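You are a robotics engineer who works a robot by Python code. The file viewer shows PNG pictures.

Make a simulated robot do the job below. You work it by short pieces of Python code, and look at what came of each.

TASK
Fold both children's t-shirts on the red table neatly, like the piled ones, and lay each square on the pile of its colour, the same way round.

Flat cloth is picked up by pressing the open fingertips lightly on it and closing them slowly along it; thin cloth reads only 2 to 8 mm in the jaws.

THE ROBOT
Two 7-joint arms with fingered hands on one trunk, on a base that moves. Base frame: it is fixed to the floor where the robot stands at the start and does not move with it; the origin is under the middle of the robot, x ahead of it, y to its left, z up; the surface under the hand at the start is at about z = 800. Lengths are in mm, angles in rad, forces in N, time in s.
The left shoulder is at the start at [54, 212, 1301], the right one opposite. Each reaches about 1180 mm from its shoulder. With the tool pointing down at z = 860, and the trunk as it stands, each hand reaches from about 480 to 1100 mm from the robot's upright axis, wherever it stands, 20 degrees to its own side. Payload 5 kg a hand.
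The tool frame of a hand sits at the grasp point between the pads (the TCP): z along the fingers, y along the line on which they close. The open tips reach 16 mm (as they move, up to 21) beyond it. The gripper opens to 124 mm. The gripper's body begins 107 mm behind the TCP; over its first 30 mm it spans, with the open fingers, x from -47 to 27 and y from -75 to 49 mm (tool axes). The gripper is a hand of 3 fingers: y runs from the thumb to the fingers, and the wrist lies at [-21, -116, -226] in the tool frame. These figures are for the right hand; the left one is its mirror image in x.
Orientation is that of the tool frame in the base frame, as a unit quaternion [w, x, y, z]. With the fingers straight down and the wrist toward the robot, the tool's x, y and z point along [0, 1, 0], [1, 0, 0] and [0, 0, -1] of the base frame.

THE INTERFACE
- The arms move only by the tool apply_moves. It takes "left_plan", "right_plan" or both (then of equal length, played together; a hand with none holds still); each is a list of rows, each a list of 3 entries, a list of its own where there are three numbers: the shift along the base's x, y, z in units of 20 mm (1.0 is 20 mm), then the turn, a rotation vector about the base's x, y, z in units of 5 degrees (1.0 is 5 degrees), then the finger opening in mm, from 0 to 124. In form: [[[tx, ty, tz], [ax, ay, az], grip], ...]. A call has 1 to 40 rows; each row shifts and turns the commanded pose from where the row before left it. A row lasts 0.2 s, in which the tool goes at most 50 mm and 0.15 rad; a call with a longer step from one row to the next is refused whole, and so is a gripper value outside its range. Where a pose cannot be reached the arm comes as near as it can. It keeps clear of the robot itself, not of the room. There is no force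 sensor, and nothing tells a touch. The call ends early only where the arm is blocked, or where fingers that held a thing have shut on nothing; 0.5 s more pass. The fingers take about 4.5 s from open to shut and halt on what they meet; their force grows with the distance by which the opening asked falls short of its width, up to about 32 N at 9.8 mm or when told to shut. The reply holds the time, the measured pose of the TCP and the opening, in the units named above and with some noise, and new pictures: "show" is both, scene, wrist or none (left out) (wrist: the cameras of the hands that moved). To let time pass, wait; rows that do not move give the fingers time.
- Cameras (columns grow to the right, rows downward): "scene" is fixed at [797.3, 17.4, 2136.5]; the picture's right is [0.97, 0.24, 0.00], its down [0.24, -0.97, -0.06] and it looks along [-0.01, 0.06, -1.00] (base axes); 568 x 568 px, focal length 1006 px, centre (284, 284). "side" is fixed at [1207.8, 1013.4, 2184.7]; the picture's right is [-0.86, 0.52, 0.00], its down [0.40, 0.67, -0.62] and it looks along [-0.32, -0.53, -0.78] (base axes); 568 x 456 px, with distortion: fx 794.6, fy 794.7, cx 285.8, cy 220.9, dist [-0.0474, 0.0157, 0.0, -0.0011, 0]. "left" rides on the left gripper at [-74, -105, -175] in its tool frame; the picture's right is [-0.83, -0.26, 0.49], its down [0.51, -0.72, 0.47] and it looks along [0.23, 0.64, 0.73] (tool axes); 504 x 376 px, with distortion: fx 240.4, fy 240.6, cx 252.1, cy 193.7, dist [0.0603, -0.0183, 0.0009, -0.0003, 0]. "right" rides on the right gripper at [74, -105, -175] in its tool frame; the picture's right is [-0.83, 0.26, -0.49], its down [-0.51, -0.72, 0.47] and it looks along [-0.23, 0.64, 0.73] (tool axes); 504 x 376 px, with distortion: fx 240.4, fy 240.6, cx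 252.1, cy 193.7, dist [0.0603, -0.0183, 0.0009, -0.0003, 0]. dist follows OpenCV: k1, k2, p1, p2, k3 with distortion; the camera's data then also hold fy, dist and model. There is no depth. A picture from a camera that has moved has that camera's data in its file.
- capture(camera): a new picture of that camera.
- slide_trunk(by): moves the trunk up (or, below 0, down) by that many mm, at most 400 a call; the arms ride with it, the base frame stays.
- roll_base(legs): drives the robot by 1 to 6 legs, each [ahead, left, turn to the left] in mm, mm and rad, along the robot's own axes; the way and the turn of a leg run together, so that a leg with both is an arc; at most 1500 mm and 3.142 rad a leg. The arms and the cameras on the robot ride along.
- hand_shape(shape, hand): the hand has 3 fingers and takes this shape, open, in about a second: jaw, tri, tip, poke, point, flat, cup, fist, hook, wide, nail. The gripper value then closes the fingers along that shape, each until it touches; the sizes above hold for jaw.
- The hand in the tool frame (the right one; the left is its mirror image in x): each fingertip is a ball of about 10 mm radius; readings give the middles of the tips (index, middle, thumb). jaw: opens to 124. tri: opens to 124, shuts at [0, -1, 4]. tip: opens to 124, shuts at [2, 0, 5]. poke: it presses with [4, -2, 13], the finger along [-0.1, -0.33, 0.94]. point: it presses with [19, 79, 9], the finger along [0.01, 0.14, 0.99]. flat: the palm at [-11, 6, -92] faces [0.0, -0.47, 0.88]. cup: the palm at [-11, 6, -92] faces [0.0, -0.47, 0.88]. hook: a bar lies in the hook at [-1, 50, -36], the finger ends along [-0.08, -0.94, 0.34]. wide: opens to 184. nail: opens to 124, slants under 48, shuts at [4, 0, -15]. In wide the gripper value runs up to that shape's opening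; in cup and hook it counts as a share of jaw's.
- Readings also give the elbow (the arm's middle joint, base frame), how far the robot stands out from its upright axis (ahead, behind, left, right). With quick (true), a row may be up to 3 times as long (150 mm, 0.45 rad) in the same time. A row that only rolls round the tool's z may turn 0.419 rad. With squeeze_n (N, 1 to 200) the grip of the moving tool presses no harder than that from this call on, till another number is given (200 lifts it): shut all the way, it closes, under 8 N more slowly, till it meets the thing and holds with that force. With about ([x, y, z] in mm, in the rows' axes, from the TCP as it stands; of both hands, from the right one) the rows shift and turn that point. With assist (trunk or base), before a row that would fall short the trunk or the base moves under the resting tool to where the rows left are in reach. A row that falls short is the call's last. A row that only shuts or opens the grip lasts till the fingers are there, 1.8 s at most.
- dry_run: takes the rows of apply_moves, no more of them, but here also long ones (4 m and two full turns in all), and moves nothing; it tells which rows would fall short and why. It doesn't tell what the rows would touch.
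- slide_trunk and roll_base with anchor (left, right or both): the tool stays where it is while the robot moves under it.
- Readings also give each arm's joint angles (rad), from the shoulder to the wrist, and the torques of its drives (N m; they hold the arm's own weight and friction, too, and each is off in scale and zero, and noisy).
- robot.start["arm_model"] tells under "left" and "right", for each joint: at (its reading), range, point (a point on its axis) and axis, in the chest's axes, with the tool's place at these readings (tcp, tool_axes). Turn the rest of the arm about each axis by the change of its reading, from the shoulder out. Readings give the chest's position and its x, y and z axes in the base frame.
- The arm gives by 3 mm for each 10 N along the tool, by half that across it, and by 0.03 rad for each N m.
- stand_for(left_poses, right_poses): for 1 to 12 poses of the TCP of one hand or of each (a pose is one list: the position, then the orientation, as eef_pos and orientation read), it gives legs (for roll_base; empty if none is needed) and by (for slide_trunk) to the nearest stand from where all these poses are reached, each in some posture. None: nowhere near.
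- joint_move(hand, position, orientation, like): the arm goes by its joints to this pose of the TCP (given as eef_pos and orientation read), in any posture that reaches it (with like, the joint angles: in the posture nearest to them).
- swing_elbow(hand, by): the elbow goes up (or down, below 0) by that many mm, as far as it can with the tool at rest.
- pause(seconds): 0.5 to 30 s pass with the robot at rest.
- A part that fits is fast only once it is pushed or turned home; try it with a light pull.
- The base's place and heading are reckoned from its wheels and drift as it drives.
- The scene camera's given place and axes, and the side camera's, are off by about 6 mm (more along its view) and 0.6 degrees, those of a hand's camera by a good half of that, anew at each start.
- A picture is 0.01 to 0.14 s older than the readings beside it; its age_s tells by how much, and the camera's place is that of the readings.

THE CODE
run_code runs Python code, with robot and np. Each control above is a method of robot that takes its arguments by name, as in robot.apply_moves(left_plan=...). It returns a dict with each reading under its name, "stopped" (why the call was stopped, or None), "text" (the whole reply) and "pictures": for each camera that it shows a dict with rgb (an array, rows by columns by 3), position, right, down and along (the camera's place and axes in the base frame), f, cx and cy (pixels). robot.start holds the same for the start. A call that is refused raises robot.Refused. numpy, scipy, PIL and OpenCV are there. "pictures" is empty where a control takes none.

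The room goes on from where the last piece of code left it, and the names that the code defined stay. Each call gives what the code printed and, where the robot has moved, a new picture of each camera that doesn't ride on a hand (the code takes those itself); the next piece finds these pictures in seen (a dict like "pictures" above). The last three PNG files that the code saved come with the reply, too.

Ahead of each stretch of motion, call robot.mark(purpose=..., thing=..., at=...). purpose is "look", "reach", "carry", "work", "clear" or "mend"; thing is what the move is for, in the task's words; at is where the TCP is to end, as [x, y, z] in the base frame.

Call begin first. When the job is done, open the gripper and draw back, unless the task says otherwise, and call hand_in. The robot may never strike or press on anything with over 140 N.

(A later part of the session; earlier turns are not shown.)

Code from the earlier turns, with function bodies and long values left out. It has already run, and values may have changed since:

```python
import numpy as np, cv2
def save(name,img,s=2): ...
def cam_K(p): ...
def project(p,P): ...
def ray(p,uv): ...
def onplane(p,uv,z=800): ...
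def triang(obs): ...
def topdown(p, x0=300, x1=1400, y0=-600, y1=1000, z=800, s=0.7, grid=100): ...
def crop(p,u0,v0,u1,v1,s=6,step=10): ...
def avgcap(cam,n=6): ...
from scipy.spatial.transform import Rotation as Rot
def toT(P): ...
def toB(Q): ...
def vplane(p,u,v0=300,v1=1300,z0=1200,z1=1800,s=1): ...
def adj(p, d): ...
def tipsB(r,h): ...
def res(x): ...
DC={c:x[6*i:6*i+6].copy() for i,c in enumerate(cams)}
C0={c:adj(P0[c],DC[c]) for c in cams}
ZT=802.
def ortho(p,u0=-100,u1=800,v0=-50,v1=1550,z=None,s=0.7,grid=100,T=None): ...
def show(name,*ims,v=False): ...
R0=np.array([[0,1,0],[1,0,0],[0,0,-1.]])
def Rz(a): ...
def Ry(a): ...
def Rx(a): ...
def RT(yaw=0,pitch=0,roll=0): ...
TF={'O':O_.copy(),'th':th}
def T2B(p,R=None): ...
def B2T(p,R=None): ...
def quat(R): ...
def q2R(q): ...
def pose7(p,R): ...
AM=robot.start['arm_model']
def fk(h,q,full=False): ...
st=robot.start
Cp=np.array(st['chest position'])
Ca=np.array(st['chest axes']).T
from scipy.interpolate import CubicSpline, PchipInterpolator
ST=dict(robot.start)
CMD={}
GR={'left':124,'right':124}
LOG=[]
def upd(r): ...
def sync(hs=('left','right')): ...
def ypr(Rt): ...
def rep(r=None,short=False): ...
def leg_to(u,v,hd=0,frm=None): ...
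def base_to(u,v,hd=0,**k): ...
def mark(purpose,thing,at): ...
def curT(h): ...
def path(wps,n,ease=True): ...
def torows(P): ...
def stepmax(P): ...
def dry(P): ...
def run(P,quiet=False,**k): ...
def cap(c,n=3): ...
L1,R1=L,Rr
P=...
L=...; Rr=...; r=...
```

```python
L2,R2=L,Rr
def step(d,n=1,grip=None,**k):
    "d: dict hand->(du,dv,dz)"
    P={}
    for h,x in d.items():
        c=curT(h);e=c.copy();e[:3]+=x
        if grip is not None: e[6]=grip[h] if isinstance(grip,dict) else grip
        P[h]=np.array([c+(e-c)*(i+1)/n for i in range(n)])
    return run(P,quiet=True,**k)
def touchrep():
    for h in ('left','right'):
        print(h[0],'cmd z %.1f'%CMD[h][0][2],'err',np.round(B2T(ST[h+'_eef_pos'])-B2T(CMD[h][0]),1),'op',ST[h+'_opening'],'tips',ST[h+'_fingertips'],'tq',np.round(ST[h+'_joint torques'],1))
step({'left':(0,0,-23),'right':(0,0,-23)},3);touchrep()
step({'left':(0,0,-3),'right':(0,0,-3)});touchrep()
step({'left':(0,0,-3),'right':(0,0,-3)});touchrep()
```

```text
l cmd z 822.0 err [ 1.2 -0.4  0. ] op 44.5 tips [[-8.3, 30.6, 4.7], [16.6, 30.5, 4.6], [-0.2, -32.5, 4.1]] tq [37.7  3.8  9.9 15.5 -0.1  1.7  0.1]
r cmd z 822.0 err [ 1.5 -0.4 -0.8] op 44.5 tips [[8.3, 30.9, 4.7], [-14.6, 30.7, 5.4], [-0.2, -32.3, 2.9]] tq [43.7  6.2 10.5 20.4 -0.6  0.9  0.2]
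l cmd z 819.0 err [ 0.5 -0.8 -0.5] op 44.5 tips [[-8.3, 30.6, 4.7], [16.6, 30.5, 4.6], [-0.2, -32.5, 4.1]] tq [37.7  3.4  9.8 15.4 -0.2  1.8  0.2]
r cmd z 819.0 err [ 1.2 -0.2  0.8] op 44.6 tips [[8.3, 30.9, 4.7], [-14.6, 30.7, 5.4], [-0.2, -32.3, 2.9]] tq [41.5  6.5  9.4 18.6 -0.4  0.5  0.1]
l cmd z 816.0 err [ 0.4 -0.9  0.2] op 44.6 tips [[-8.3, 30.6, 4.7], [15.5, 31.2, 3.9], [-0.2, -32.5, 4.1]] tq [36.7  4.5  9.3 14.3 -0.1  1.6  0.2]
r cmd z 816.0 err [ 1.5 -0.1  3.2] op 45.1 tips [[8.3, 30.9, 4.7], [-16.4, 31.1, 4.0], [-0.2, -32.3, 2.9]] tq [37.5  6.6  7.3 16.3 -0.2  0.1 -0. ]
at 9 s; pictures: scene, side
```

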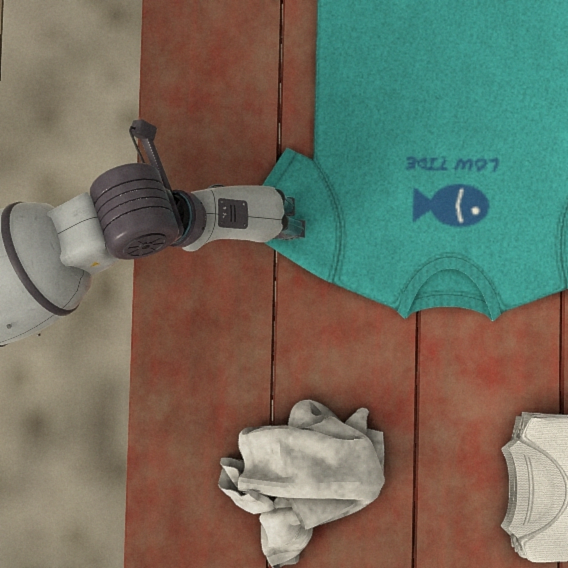

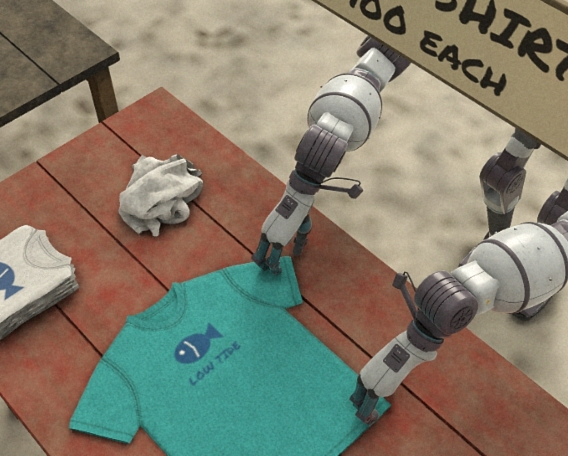

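```python
step({'left':(0,0,-3),'right':(0,0,0.5)});touchrep()
r=step({'left':(0,0,0),'right':(0,0,0)},n=8,grip=0);touchrep();print(r['stopped'],ST['clock'])
def wrist(name='b.png',hs=('left','right'),s=3,box=None):
    out={h:cap(h) for h in hs}
    ims=[]
    for h in hs:
        b=box or ((150,150,400,376) if h=='left' else (104,150,354,376))
        ims.append(crop(out[h],*b,s=s,step=0))
    show(name,*ims); return out
W=wrist()
```

```text
l cmd z 813.0 err [ 0.6 -0.8  2.7] op 44.5 tips [[-8.3, 30.6, 4.7], [16.0, 30.9, 4.9], [-0.2, -32.5, 4.1]] tq [34.1  4.6  8.3 11.9  0.   0.9  0.1]
r cmd z 816.5 err [ 0.6 -0.5  3.5] op 44.2 tips [[8.8, 33.2, 5.6], [-15.2, 32.2, 4.6], [-0.2, -32.3, 2.9]] tq [39.8  5.2  7.3 15.  -0.   0.1 -0.1]
l cmd z 813.0 err [ 0.7 -0.8  1.3] op 6.1 tips [[-11.2, 7.4, 2.7], [16.5, 9.6, 2.0], [-0.3, -4.0, 0.3]] tq [36.6  5.   8.5 13.2 -0.2  1.4  0. ]
r cmd z 816.5 err [0.9 0.5 2.3] op 5.1 tips [[3.4, 11.8, 3.6], [-15.1, 4.1, 1.1], [-3.0, -5.7, 0.3]] tq [40.8  7.5  9.  16.8 -0.9  0.3 -0. ]
None 12.8
at 13 s; pictures: scene, side, b.png
```

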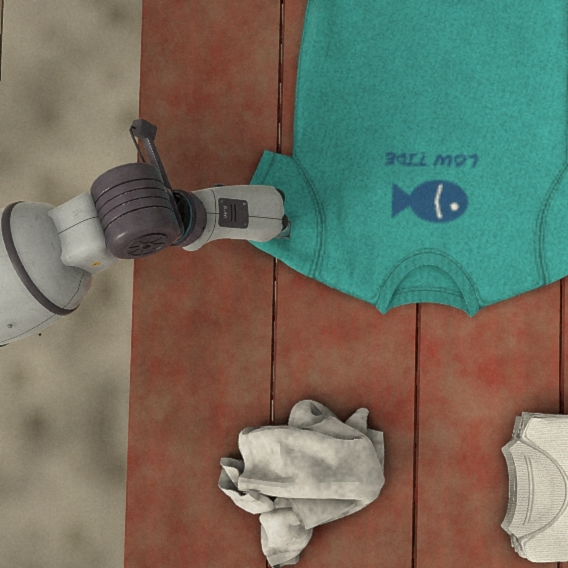

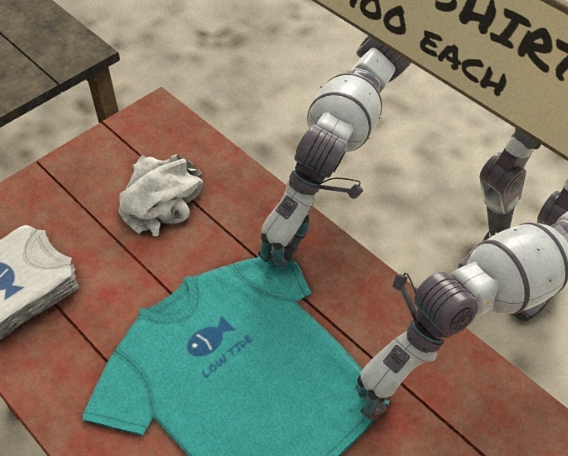

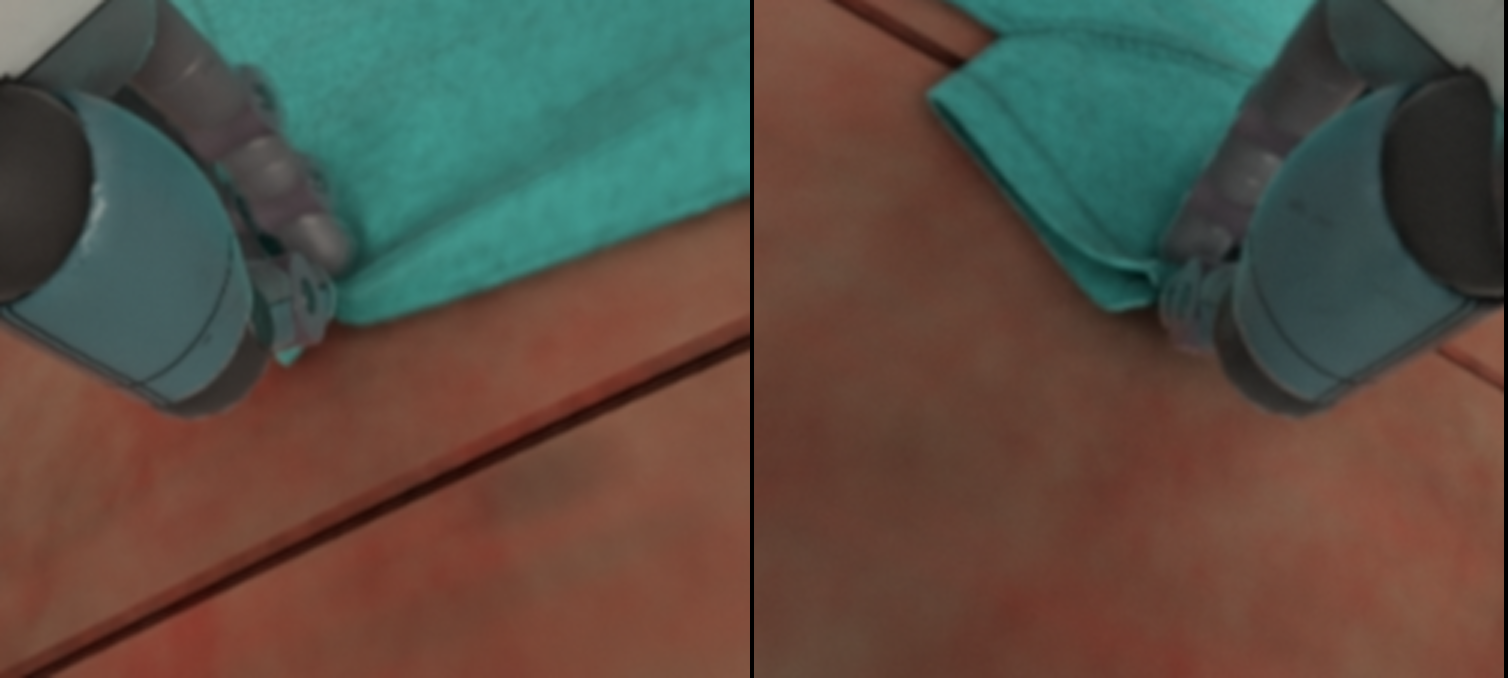

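```python
mark('work','teal t-shirt: turn it face down',[-190,565,1180])
full=path({'right':[[110,615,865,0,0,0,0],[-50,603,950,0,0,0,0],[-160,582,1060,0,5,0,0],[-195,565,1180,0,10,0,0]],
        'left':[[205,971,848,0,0,0,0],[40,958,908,0,0,0,0],[-95,936,990,0,5,0,0],[-150,918,1092,0,10,0,0]]},22)
dry(full)
P={h:a[:7] for h,a in full.items()}
r=run(P)
W=wrist()
```

```text
step [2.8904e+01 2.0000e-02]
right hand would fall short: row 20 (row 20: joint 4 at its end (1 is at the shoulder); short by 26.0 mm and 0.017 rad; the last pose is in reach with the trunk moved by 50.0 mm; with assist the robot looks for a place from which the rows are in reach)
left [125.1 965.1 878.6] ypr [-0.1 -0.   0. ] err [ 2.  -0.8 -0.4] open 0.0 elbow [-381. 1153.  974.] q [ 1.04  0.43 -0.49  1.52  0.39 -1.35  0.43]
right [ 31.  610.4 907.6] ypr [-0.2  0.1  0.1] err [ 1.7 -0.5 -1.5] open 0.6 elbow [-419.  365.  944.] q [ 0.94  0.43 -0.51  1.82  0.33 -1.53  0.56]
base [-736.7  760.7] -0.3 chest [-700.  760. 1308.] t 15.2
at 15 s; pictures: scene, side, b.png
```

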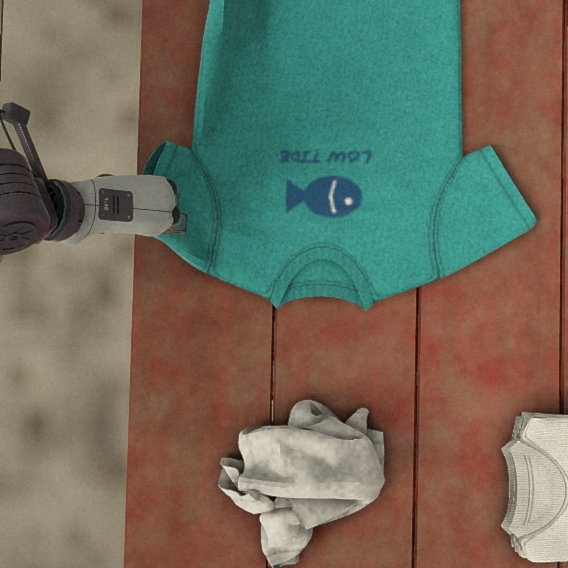

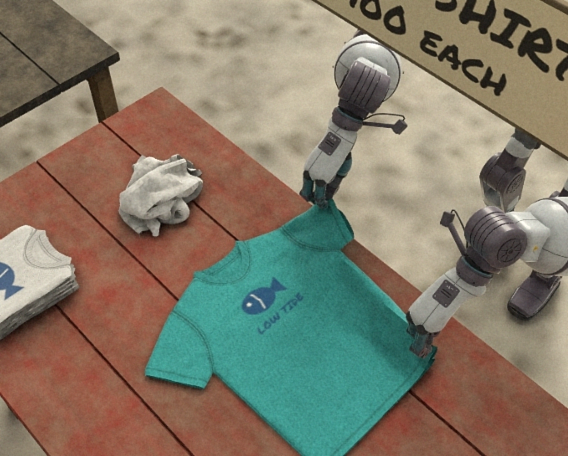

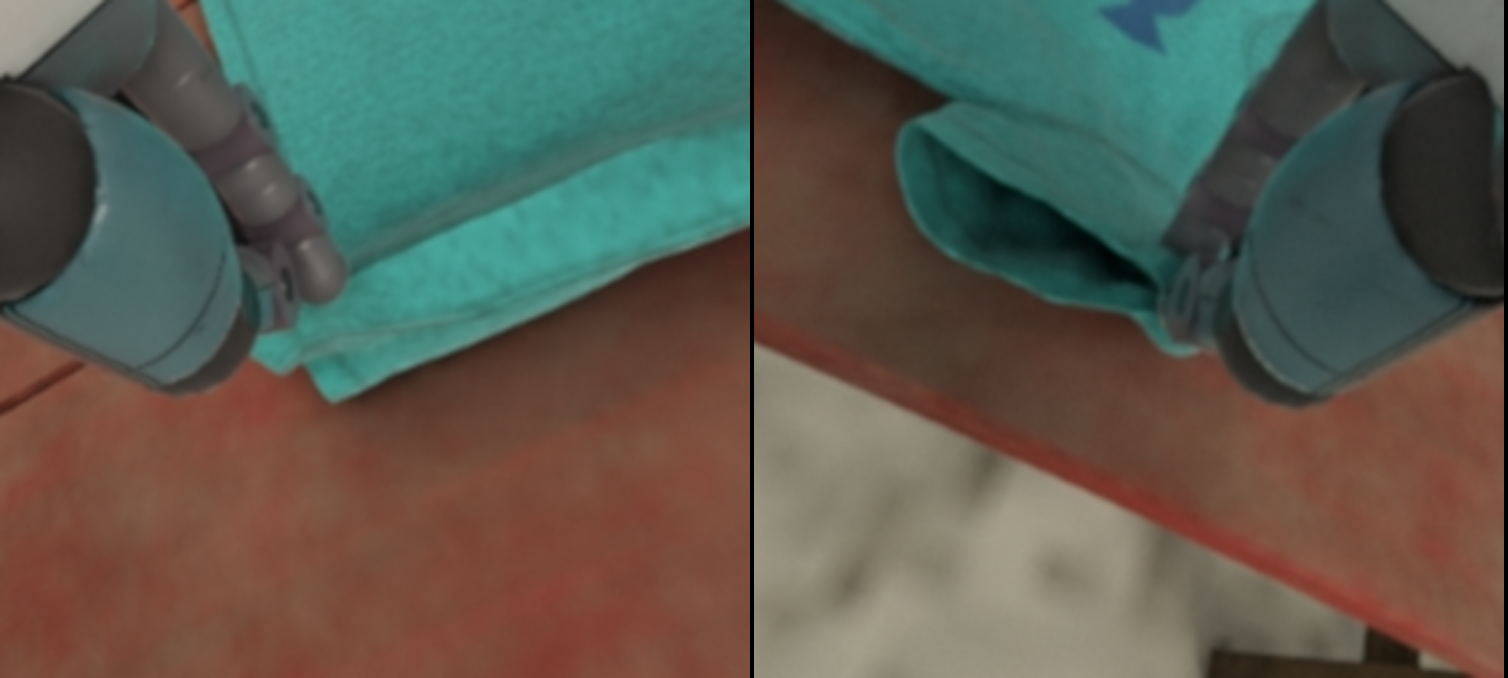

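```python
P=path({'right':[[-60,600,955,0,0,0,0],[-160,575,1060,0,0,0,0],[-195,555,1170,0,0,0,0]],
        'left':[[30,956,912,0,0,0,0],[-95,930,990,0,0,0,0],[-152,910,1082,0,0,0,0]]},14)
if dry(P):
    r=run(P)
    W=wrist(box=(0,0,504,376),s=1.5)
```

```text
step [33.4  0. ]
every row is in reach
left [-151.6  909.1 1081.9] ypr [-0.2 -0.1 -0.1] err [ 0.4 -0.9 -0.1] open 0.0 elbow [-399. 1252. 1031.] q [ 1.1   0.66 -0.56  2.37  0.66 -1.96  0.92]
right [-194.   555.1 1168.9] ypr [-0.1  0.   0.2] err [ 1.   0.1 -1.1] open 0.5 elbow [-417.  177. 1153.] q [ 1.34  0.92 -0.6   2.44  1.02 -1.91  1.07]
base [-736.8  760.7] -0.3 chest [-701.  760. 1308.] t 19.1
at 19 s; pictures: scene, side, b.png
```

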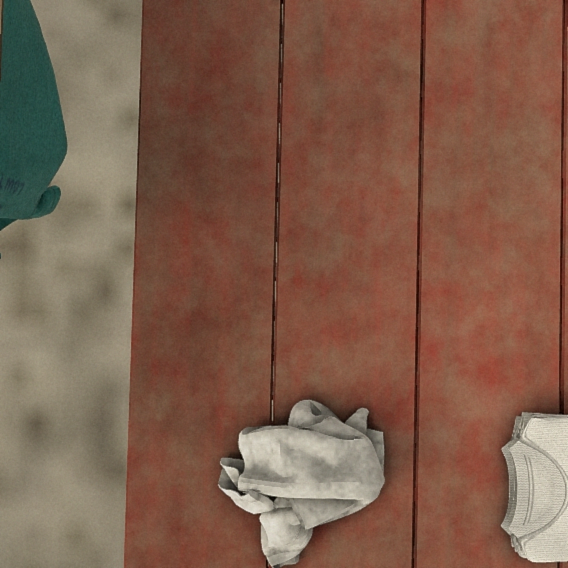

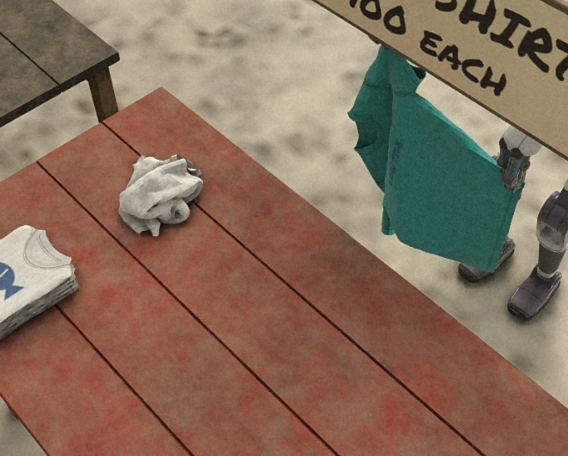

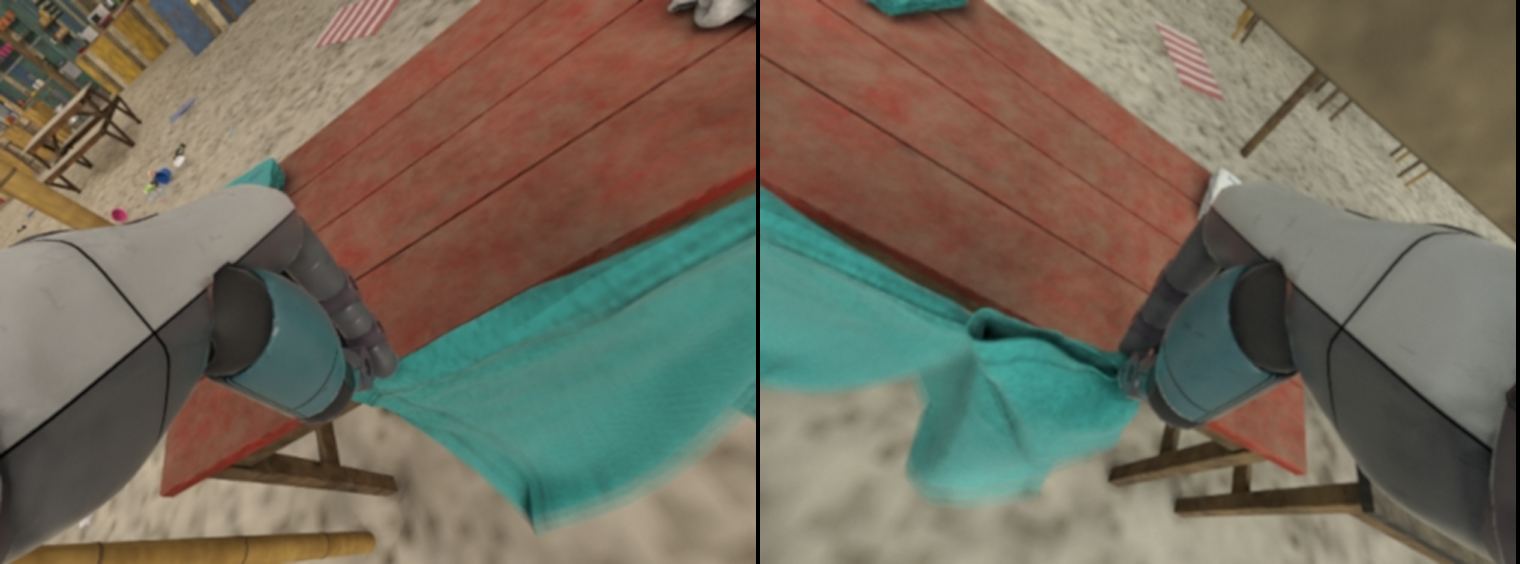

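```python
pr=W['right']
d1,d2=ray(pr,[(822/1.5-504*1.0+0-2.7+0,0),(503,155)]) if False else ray(pr,[(321,0),(503,156)])
N2=np.cross(d1,d2)
for uv in [(313,0),(440,77),(568,155)]:
    d=ray(C0['side'],[uv])[0]; cs=C0['side']['position']; s=((pr['position']-cs)@N2)/(d@N2); print('sign edge',toT(cs+s*d))
S=cap('side',1);Rr=cap('right',1);L=cap('left',1)
print(robot.capture(camera='side')['text'])
show('a.png',crop(S,320,20,568,290,3.5))
show('b.png',cv2.resize(L['rgb'],None,fx=1.5,fy=1.5),cv2.resize(Rr['rgb'],None,fx=1.5,fy=1.5))
```

```text
sign edge [ -44.10547718  491.52456293 1303.32258813]
sign edge [ -50.56881329  784.40876889 1300.15260932]
sign edge [ -56.66824463 1032.78269924 1297.57331905]
taken
at 23 s; pictures: a.png, b.png
```

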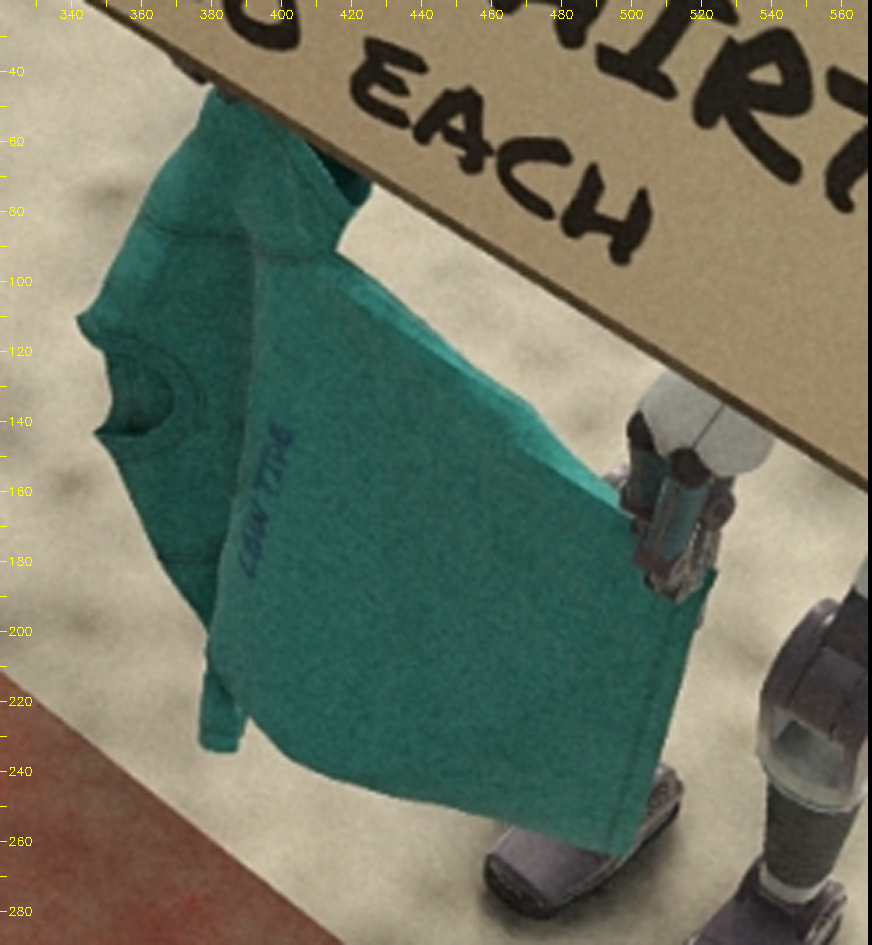

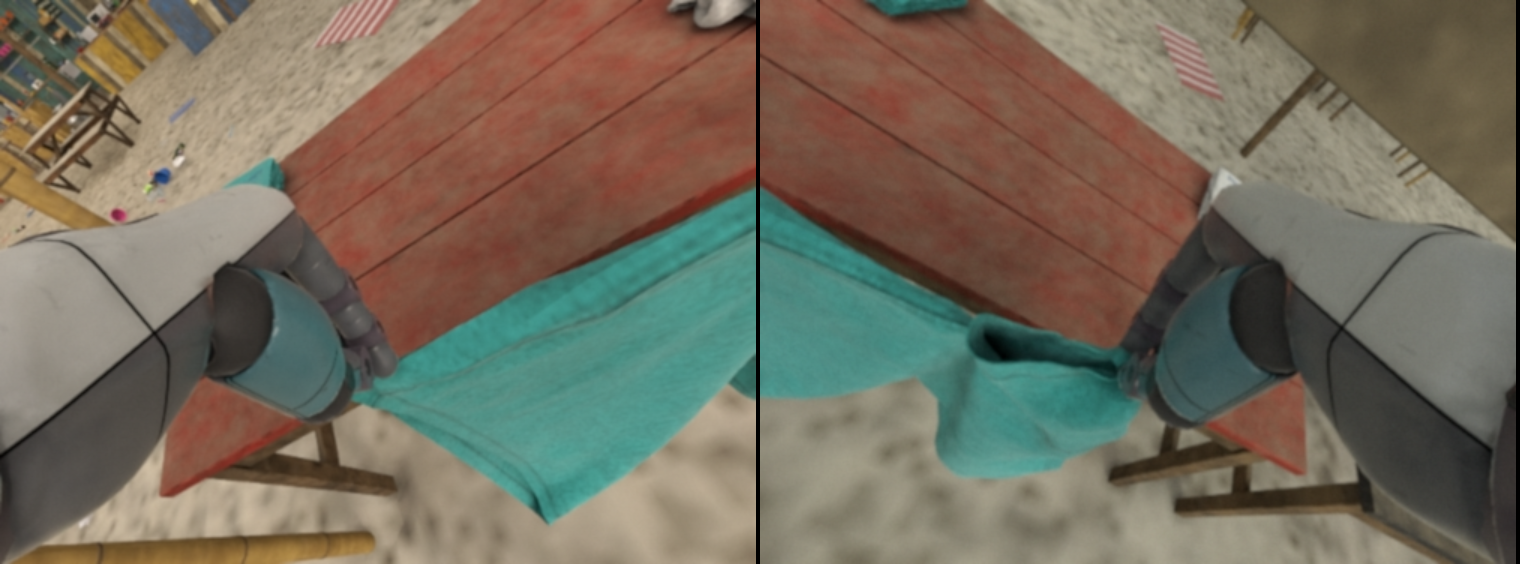

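```python
mark('work','teal t-shirt: turn it face down',[335,555,850])
P=path({'right':[[-150,553,1010,0,0,0,0],[-45,552,925,0,0,0,0],[65,552,875,0,0,0,0],[170,552,850,0,0,0,0],[250,552,845,0,0,0,0]],
        'left':[[-135,910,918,0,0,0,0],[-60,910,832,0,0,0,0],[-22,910,830,0,0,0,0],[74,910,835,0,0,0,0],[153,910,838,0,0,0,0]]},24)
if dry(P):
    r=run(P)
    W=wrist(box=(0,0,504,376),s=1.5)
```

```text
step [30.325  0.   ]
every row is in reach
left [153.8 908.9 838.3] ypr [-0.1 -0.2  0. ] err [ 0.8 -1.1  0.3] open 0.0 elbow [-339. 1158. 1021.] q [ 1.2   0.46 -0.83  1.37  0.48 -1.19  0.65]
right [251.2 551.4 844. ] ypr [-0.1 -0.1  0.2] err [ 1.2 -0.6 -1. ] open 0.5 elbow [-283.  388. 1091.] q [ 1.41  0.4  -0.96  0.95  0.69 -0.98  0.48]
base [-736.9  760.7] -0.3 chest [-701.  760. 1308.] t 27.8
at 28 s; pictures: scene, side, b.png
```

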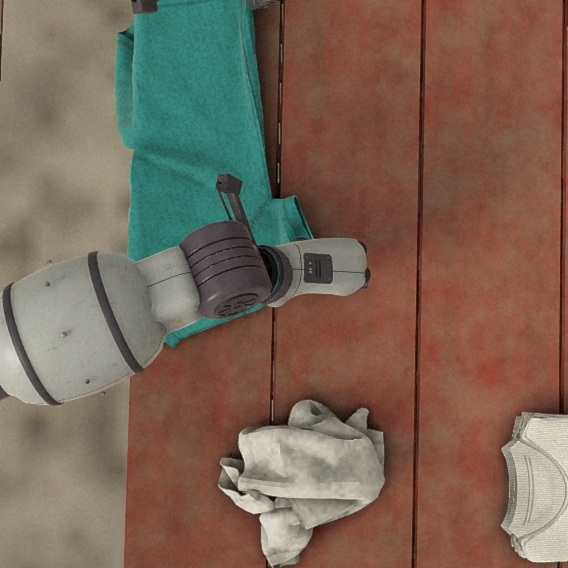

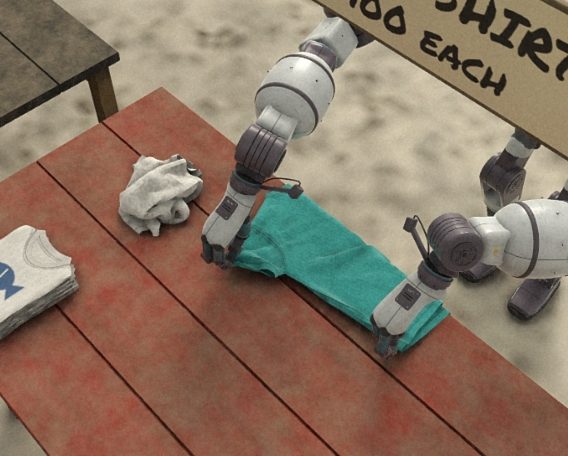

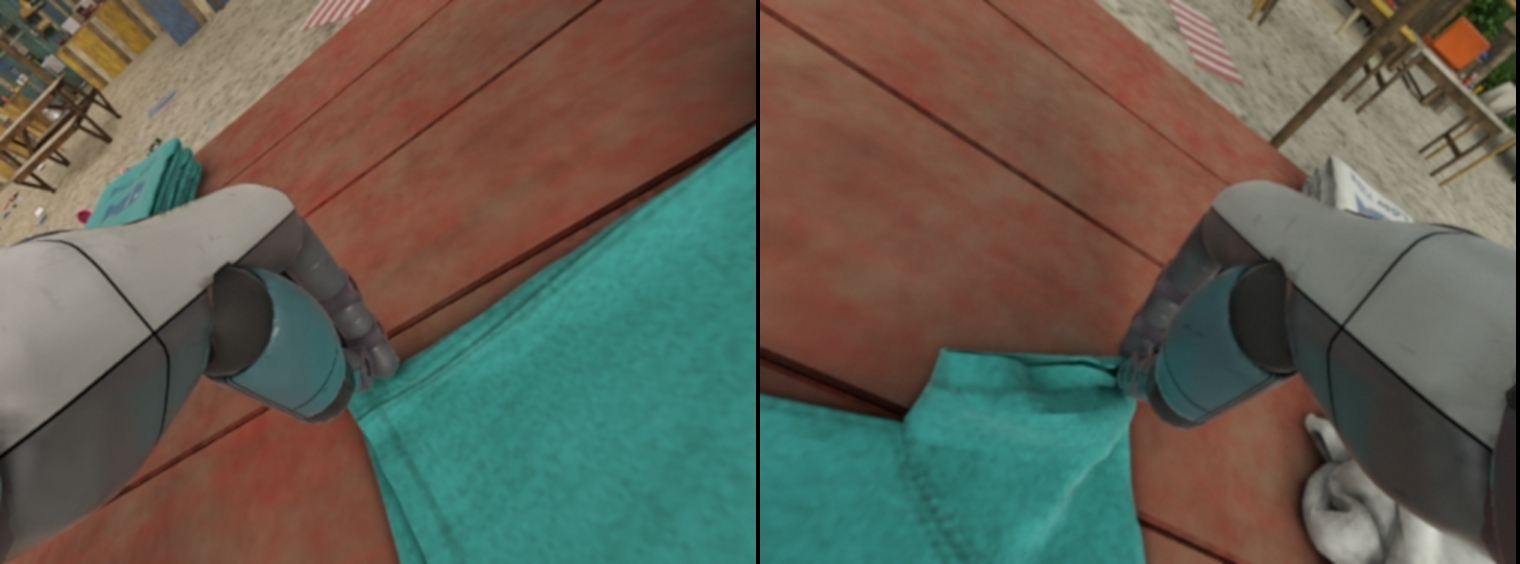

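```python
mark('work','teal t-shirt: turn it face down',[570,552,845])
r=base_to(-465,760,-0.3)
def views(name='a.png',u0=-100,u1=700,v0=330,v1=1100,s=0.75,cams=('scene','side'),z=808):
    out={c:cap(c) for c in cams}
    show(name,*[ortho(out[c],u0,u1,v0,v1,z=z,s=s,grid=50) for c in cams]); return out
V=views()
W=wrist(box=(0,0,504,376),s=1.5)
```

```text
left [425.1 908.1 838.7] ypr [-0.2 -0.   0. ] err [0. 0. 0.] open 0.0 elbow [ -67. 1158. 1020.] q [ 1.2   0.46 -0.83  1.37  0.48 -1.19  0.65]
right [522.6 550.3 845. ] ypr [-0.2  0.   0.2] err [0. 0. 0.] open 0.5 elbow [ -12.  386. 1090.] q [ 1.41  0.4  -0.96  0.95  0.68 -0.98  0.49]
base [-463.8  756.3] -0.3 chest [-430.  760. 1308.] t 30.6
at 31 s; pictures: scene, side, a.png, b.png
```

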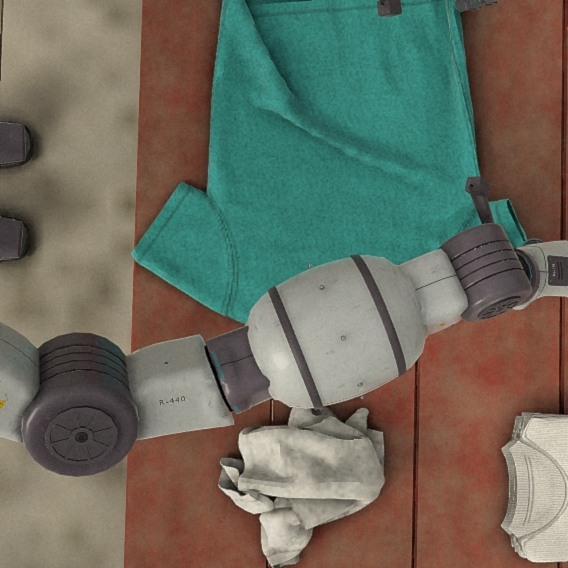

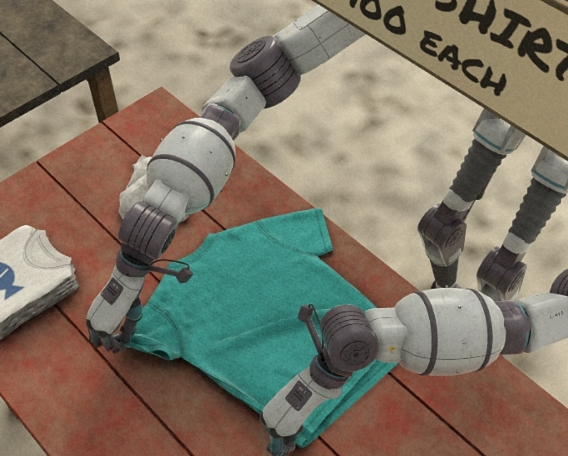

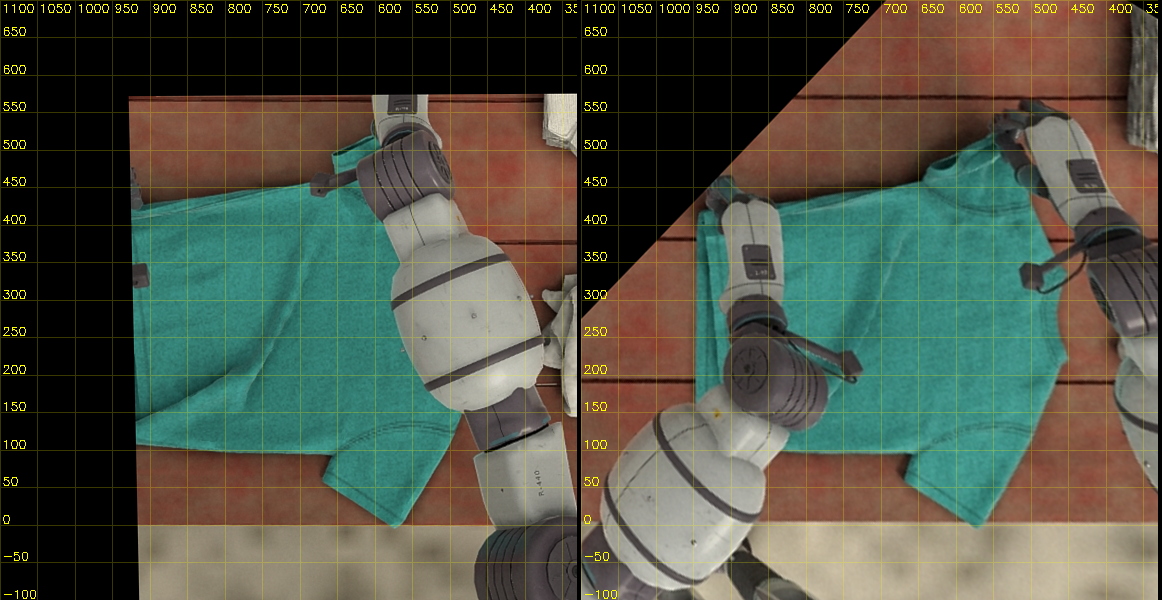

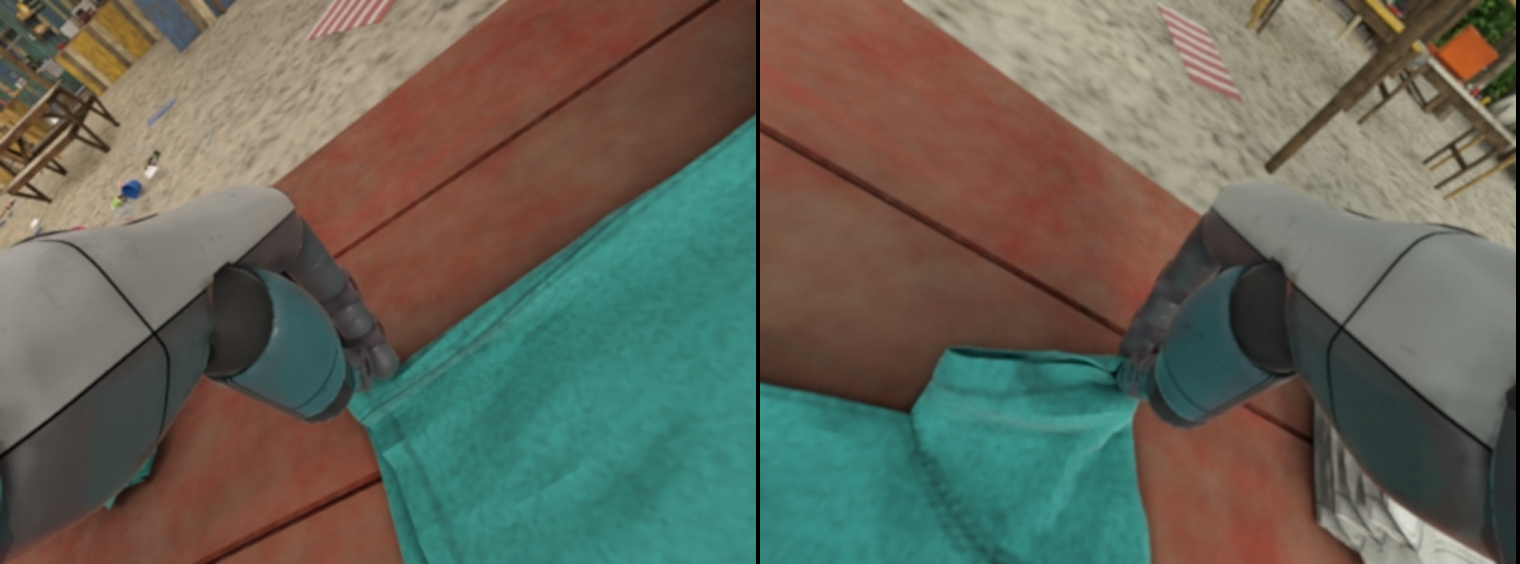

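```python
show('a.png',crop(V['scene'],180,0,540,260,3))
show('b.png',crop(V['side'],120,200,430,456,3.5))
show('c.png',crop(W['left'],200,150,504,376,3.5))
```

```text
at 31 s; pictures: a.png, b.png, c.png
```

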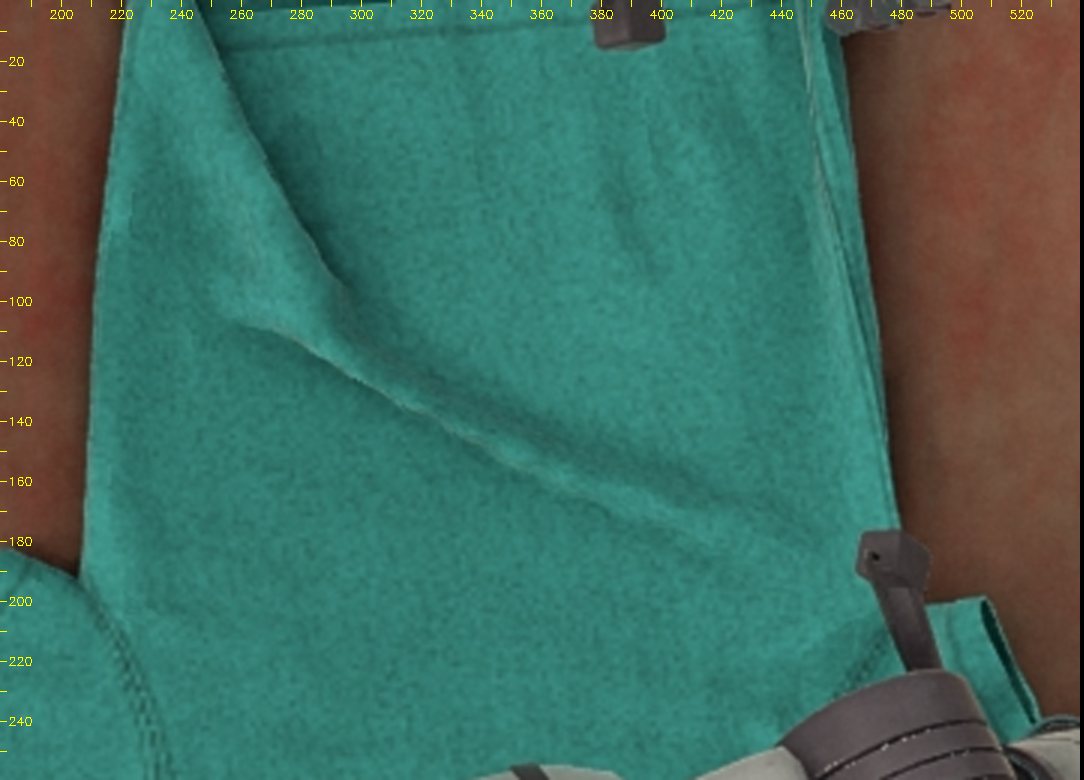

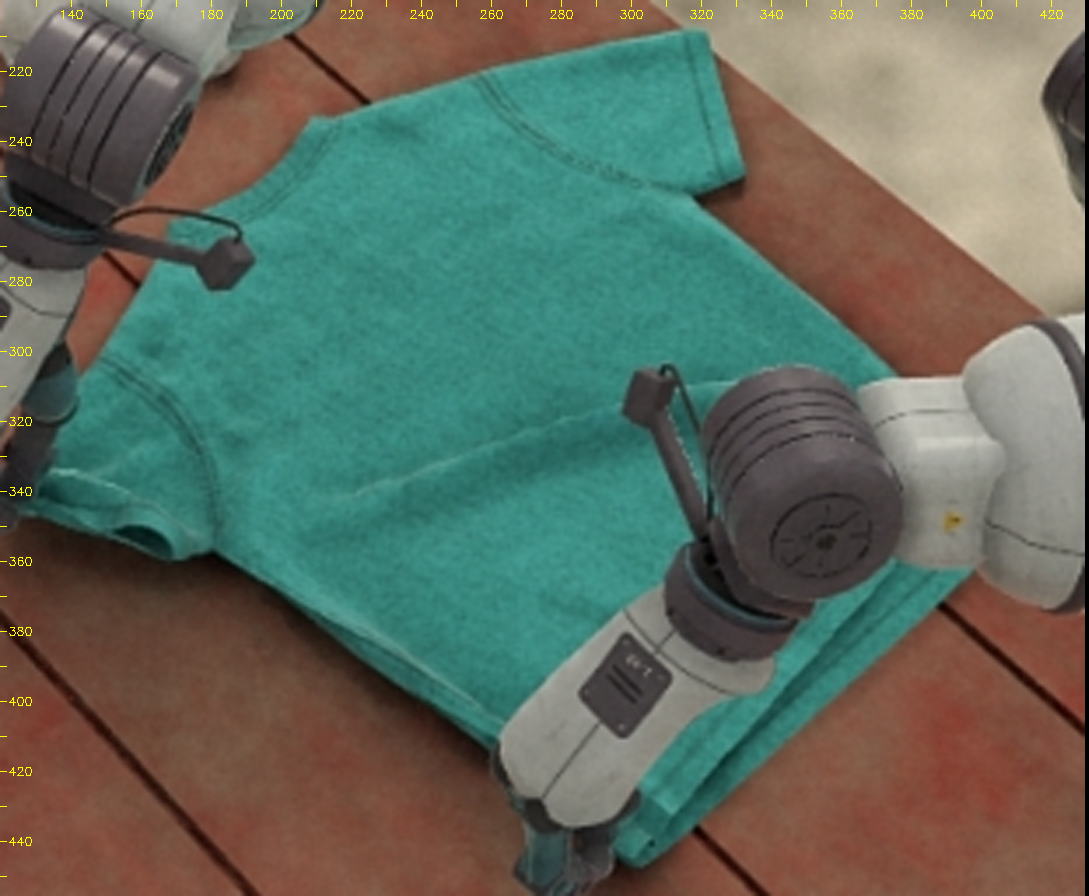

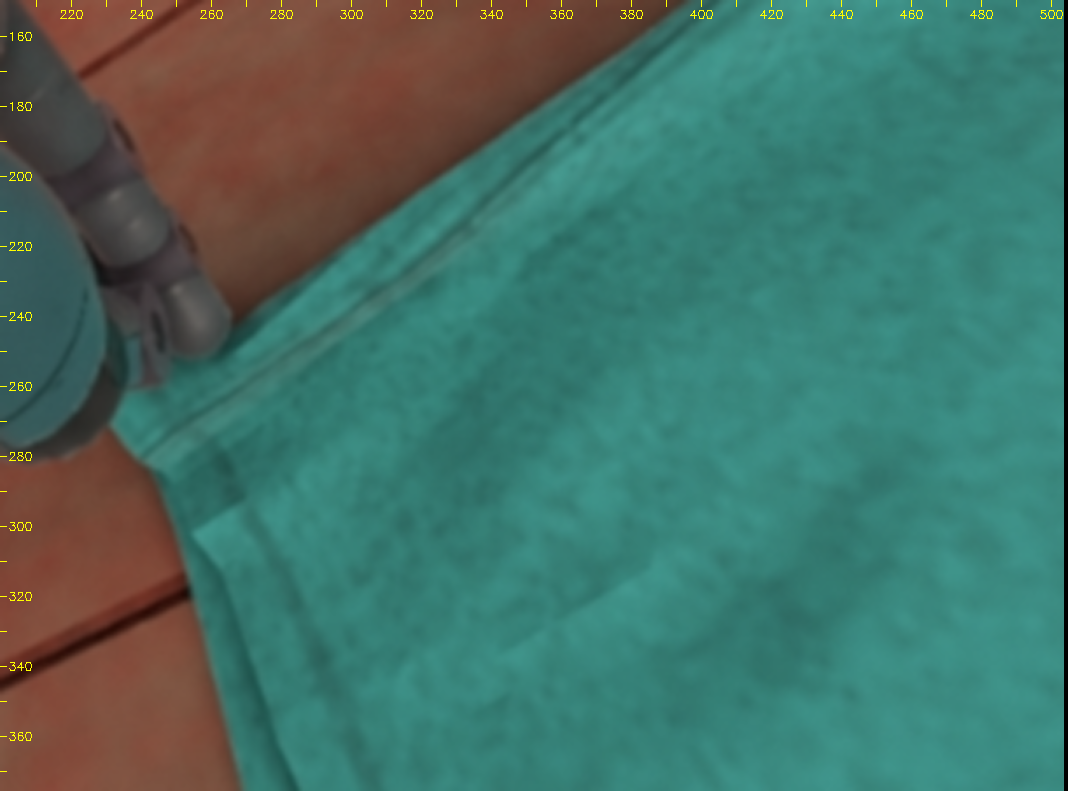

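```python
mark('mend','teal t-shirt: wrinkle at the hem',[470,912,835])
P=path({'right':[[568,550,838,0,0,0,0]],'left':[[472,912,824,0,0,0,0]]},5)
dry(P); run(P,quiet=True)
P=path({'left':[[472,912,826,0,0,0,30],[472,912,848,0,0,0,50]]},5,ease=False)
P['left'][:,6]=[15,30,42,50,50];P['left'][:,2]=[824,824,828,838,848]
run(P)
V=views()
W=wrist(hs=('left',),box=(150,120,504,376),s=3)
```

```text
step [1.3154e+01 1.0000e-03]
every row is in reach
left [472.4 911.7 847.6] ypr [-0.1 -0.   0. ] err [ 0.4 -0.3 -0.4] open 47.7 elbow [ -39. 1129. 1039.] q [ 1.27  0.39 -0.81  1.2   0.5  -1.14  0.57]
right [568.3 550.4 837.2] ypr [-0.2  0.   0.2] err [ 0.3  0.4 -0.8] open 0.0 elbow [  21.  448. 1117.] q [ 1.49  0.27 -0.95  0.64  0.73 -0.87  0.33]
base [-463.8  756.3] -0.3 chest [-429.  761. 1308.] t 34.5
at 34 s; pictures: scene, side, a.png, b.png
```

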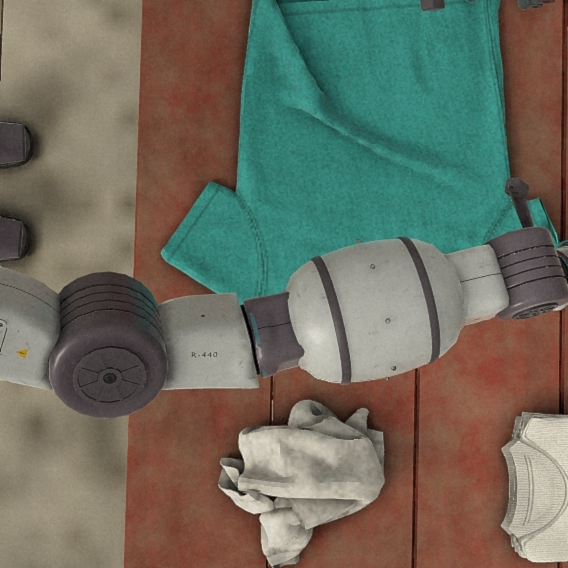

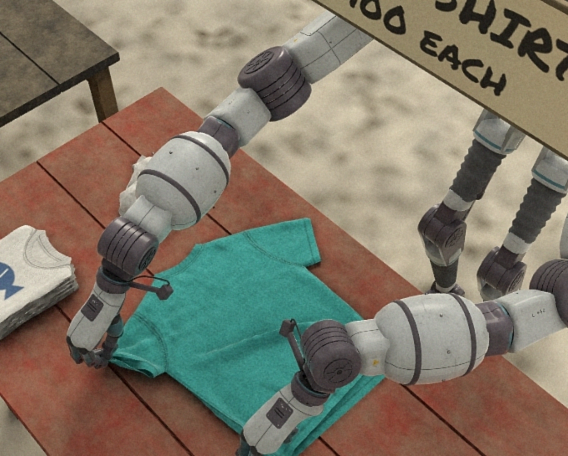

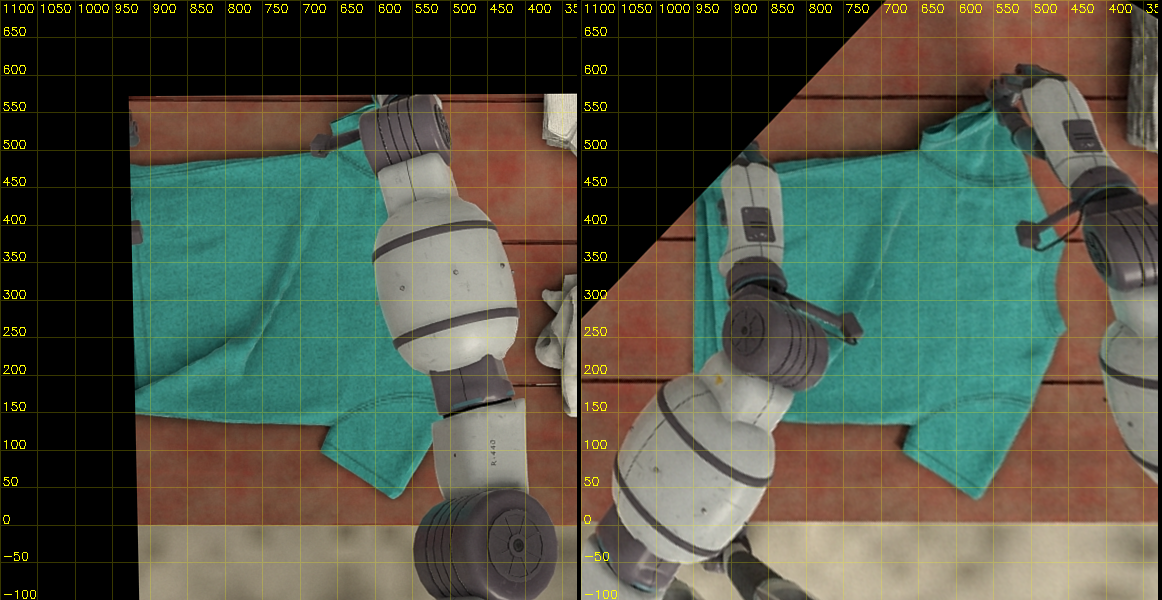

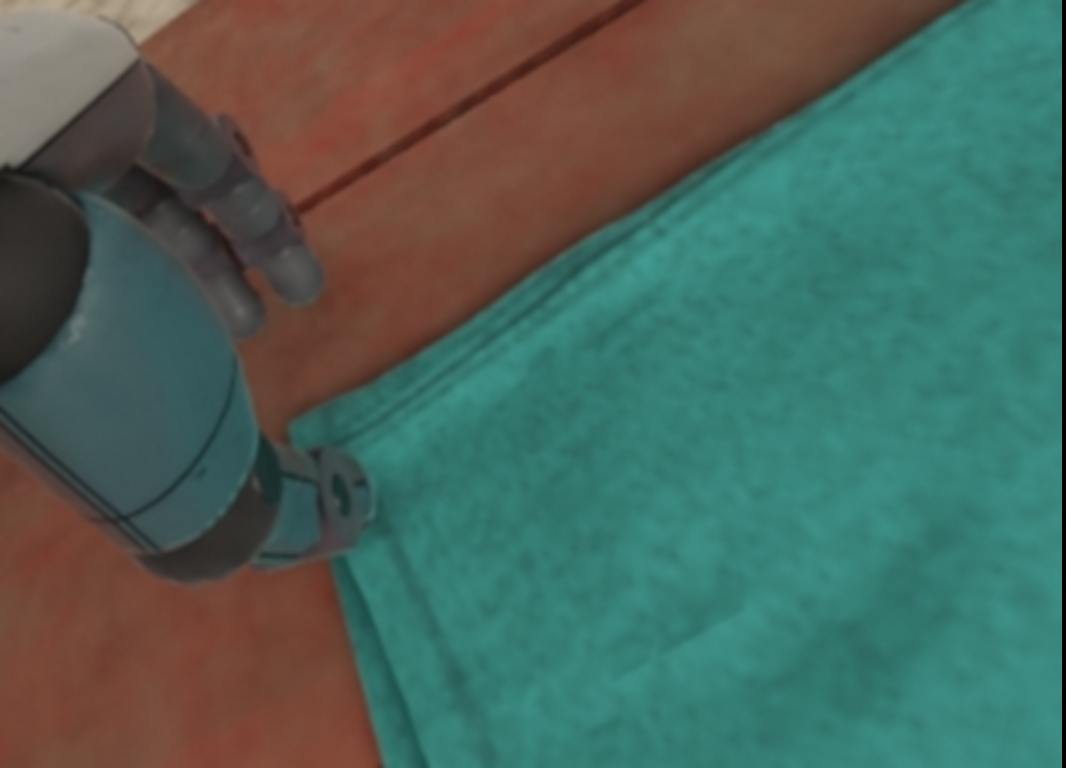

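```python
Wr=cap('right')
show('a.png',ortho(W['left'],280,680,700,1050,z=ZT,s=1.6,grid=50),ortho(W['left'],280,680,700,1050,z=812,s=1.6,grid=50))
show('b.png',ortho(Wr,380,800,420,850,z=ZT,s=1.5,grid=50))
```

```text
at 34 s; pictures: a.png, b.png
```

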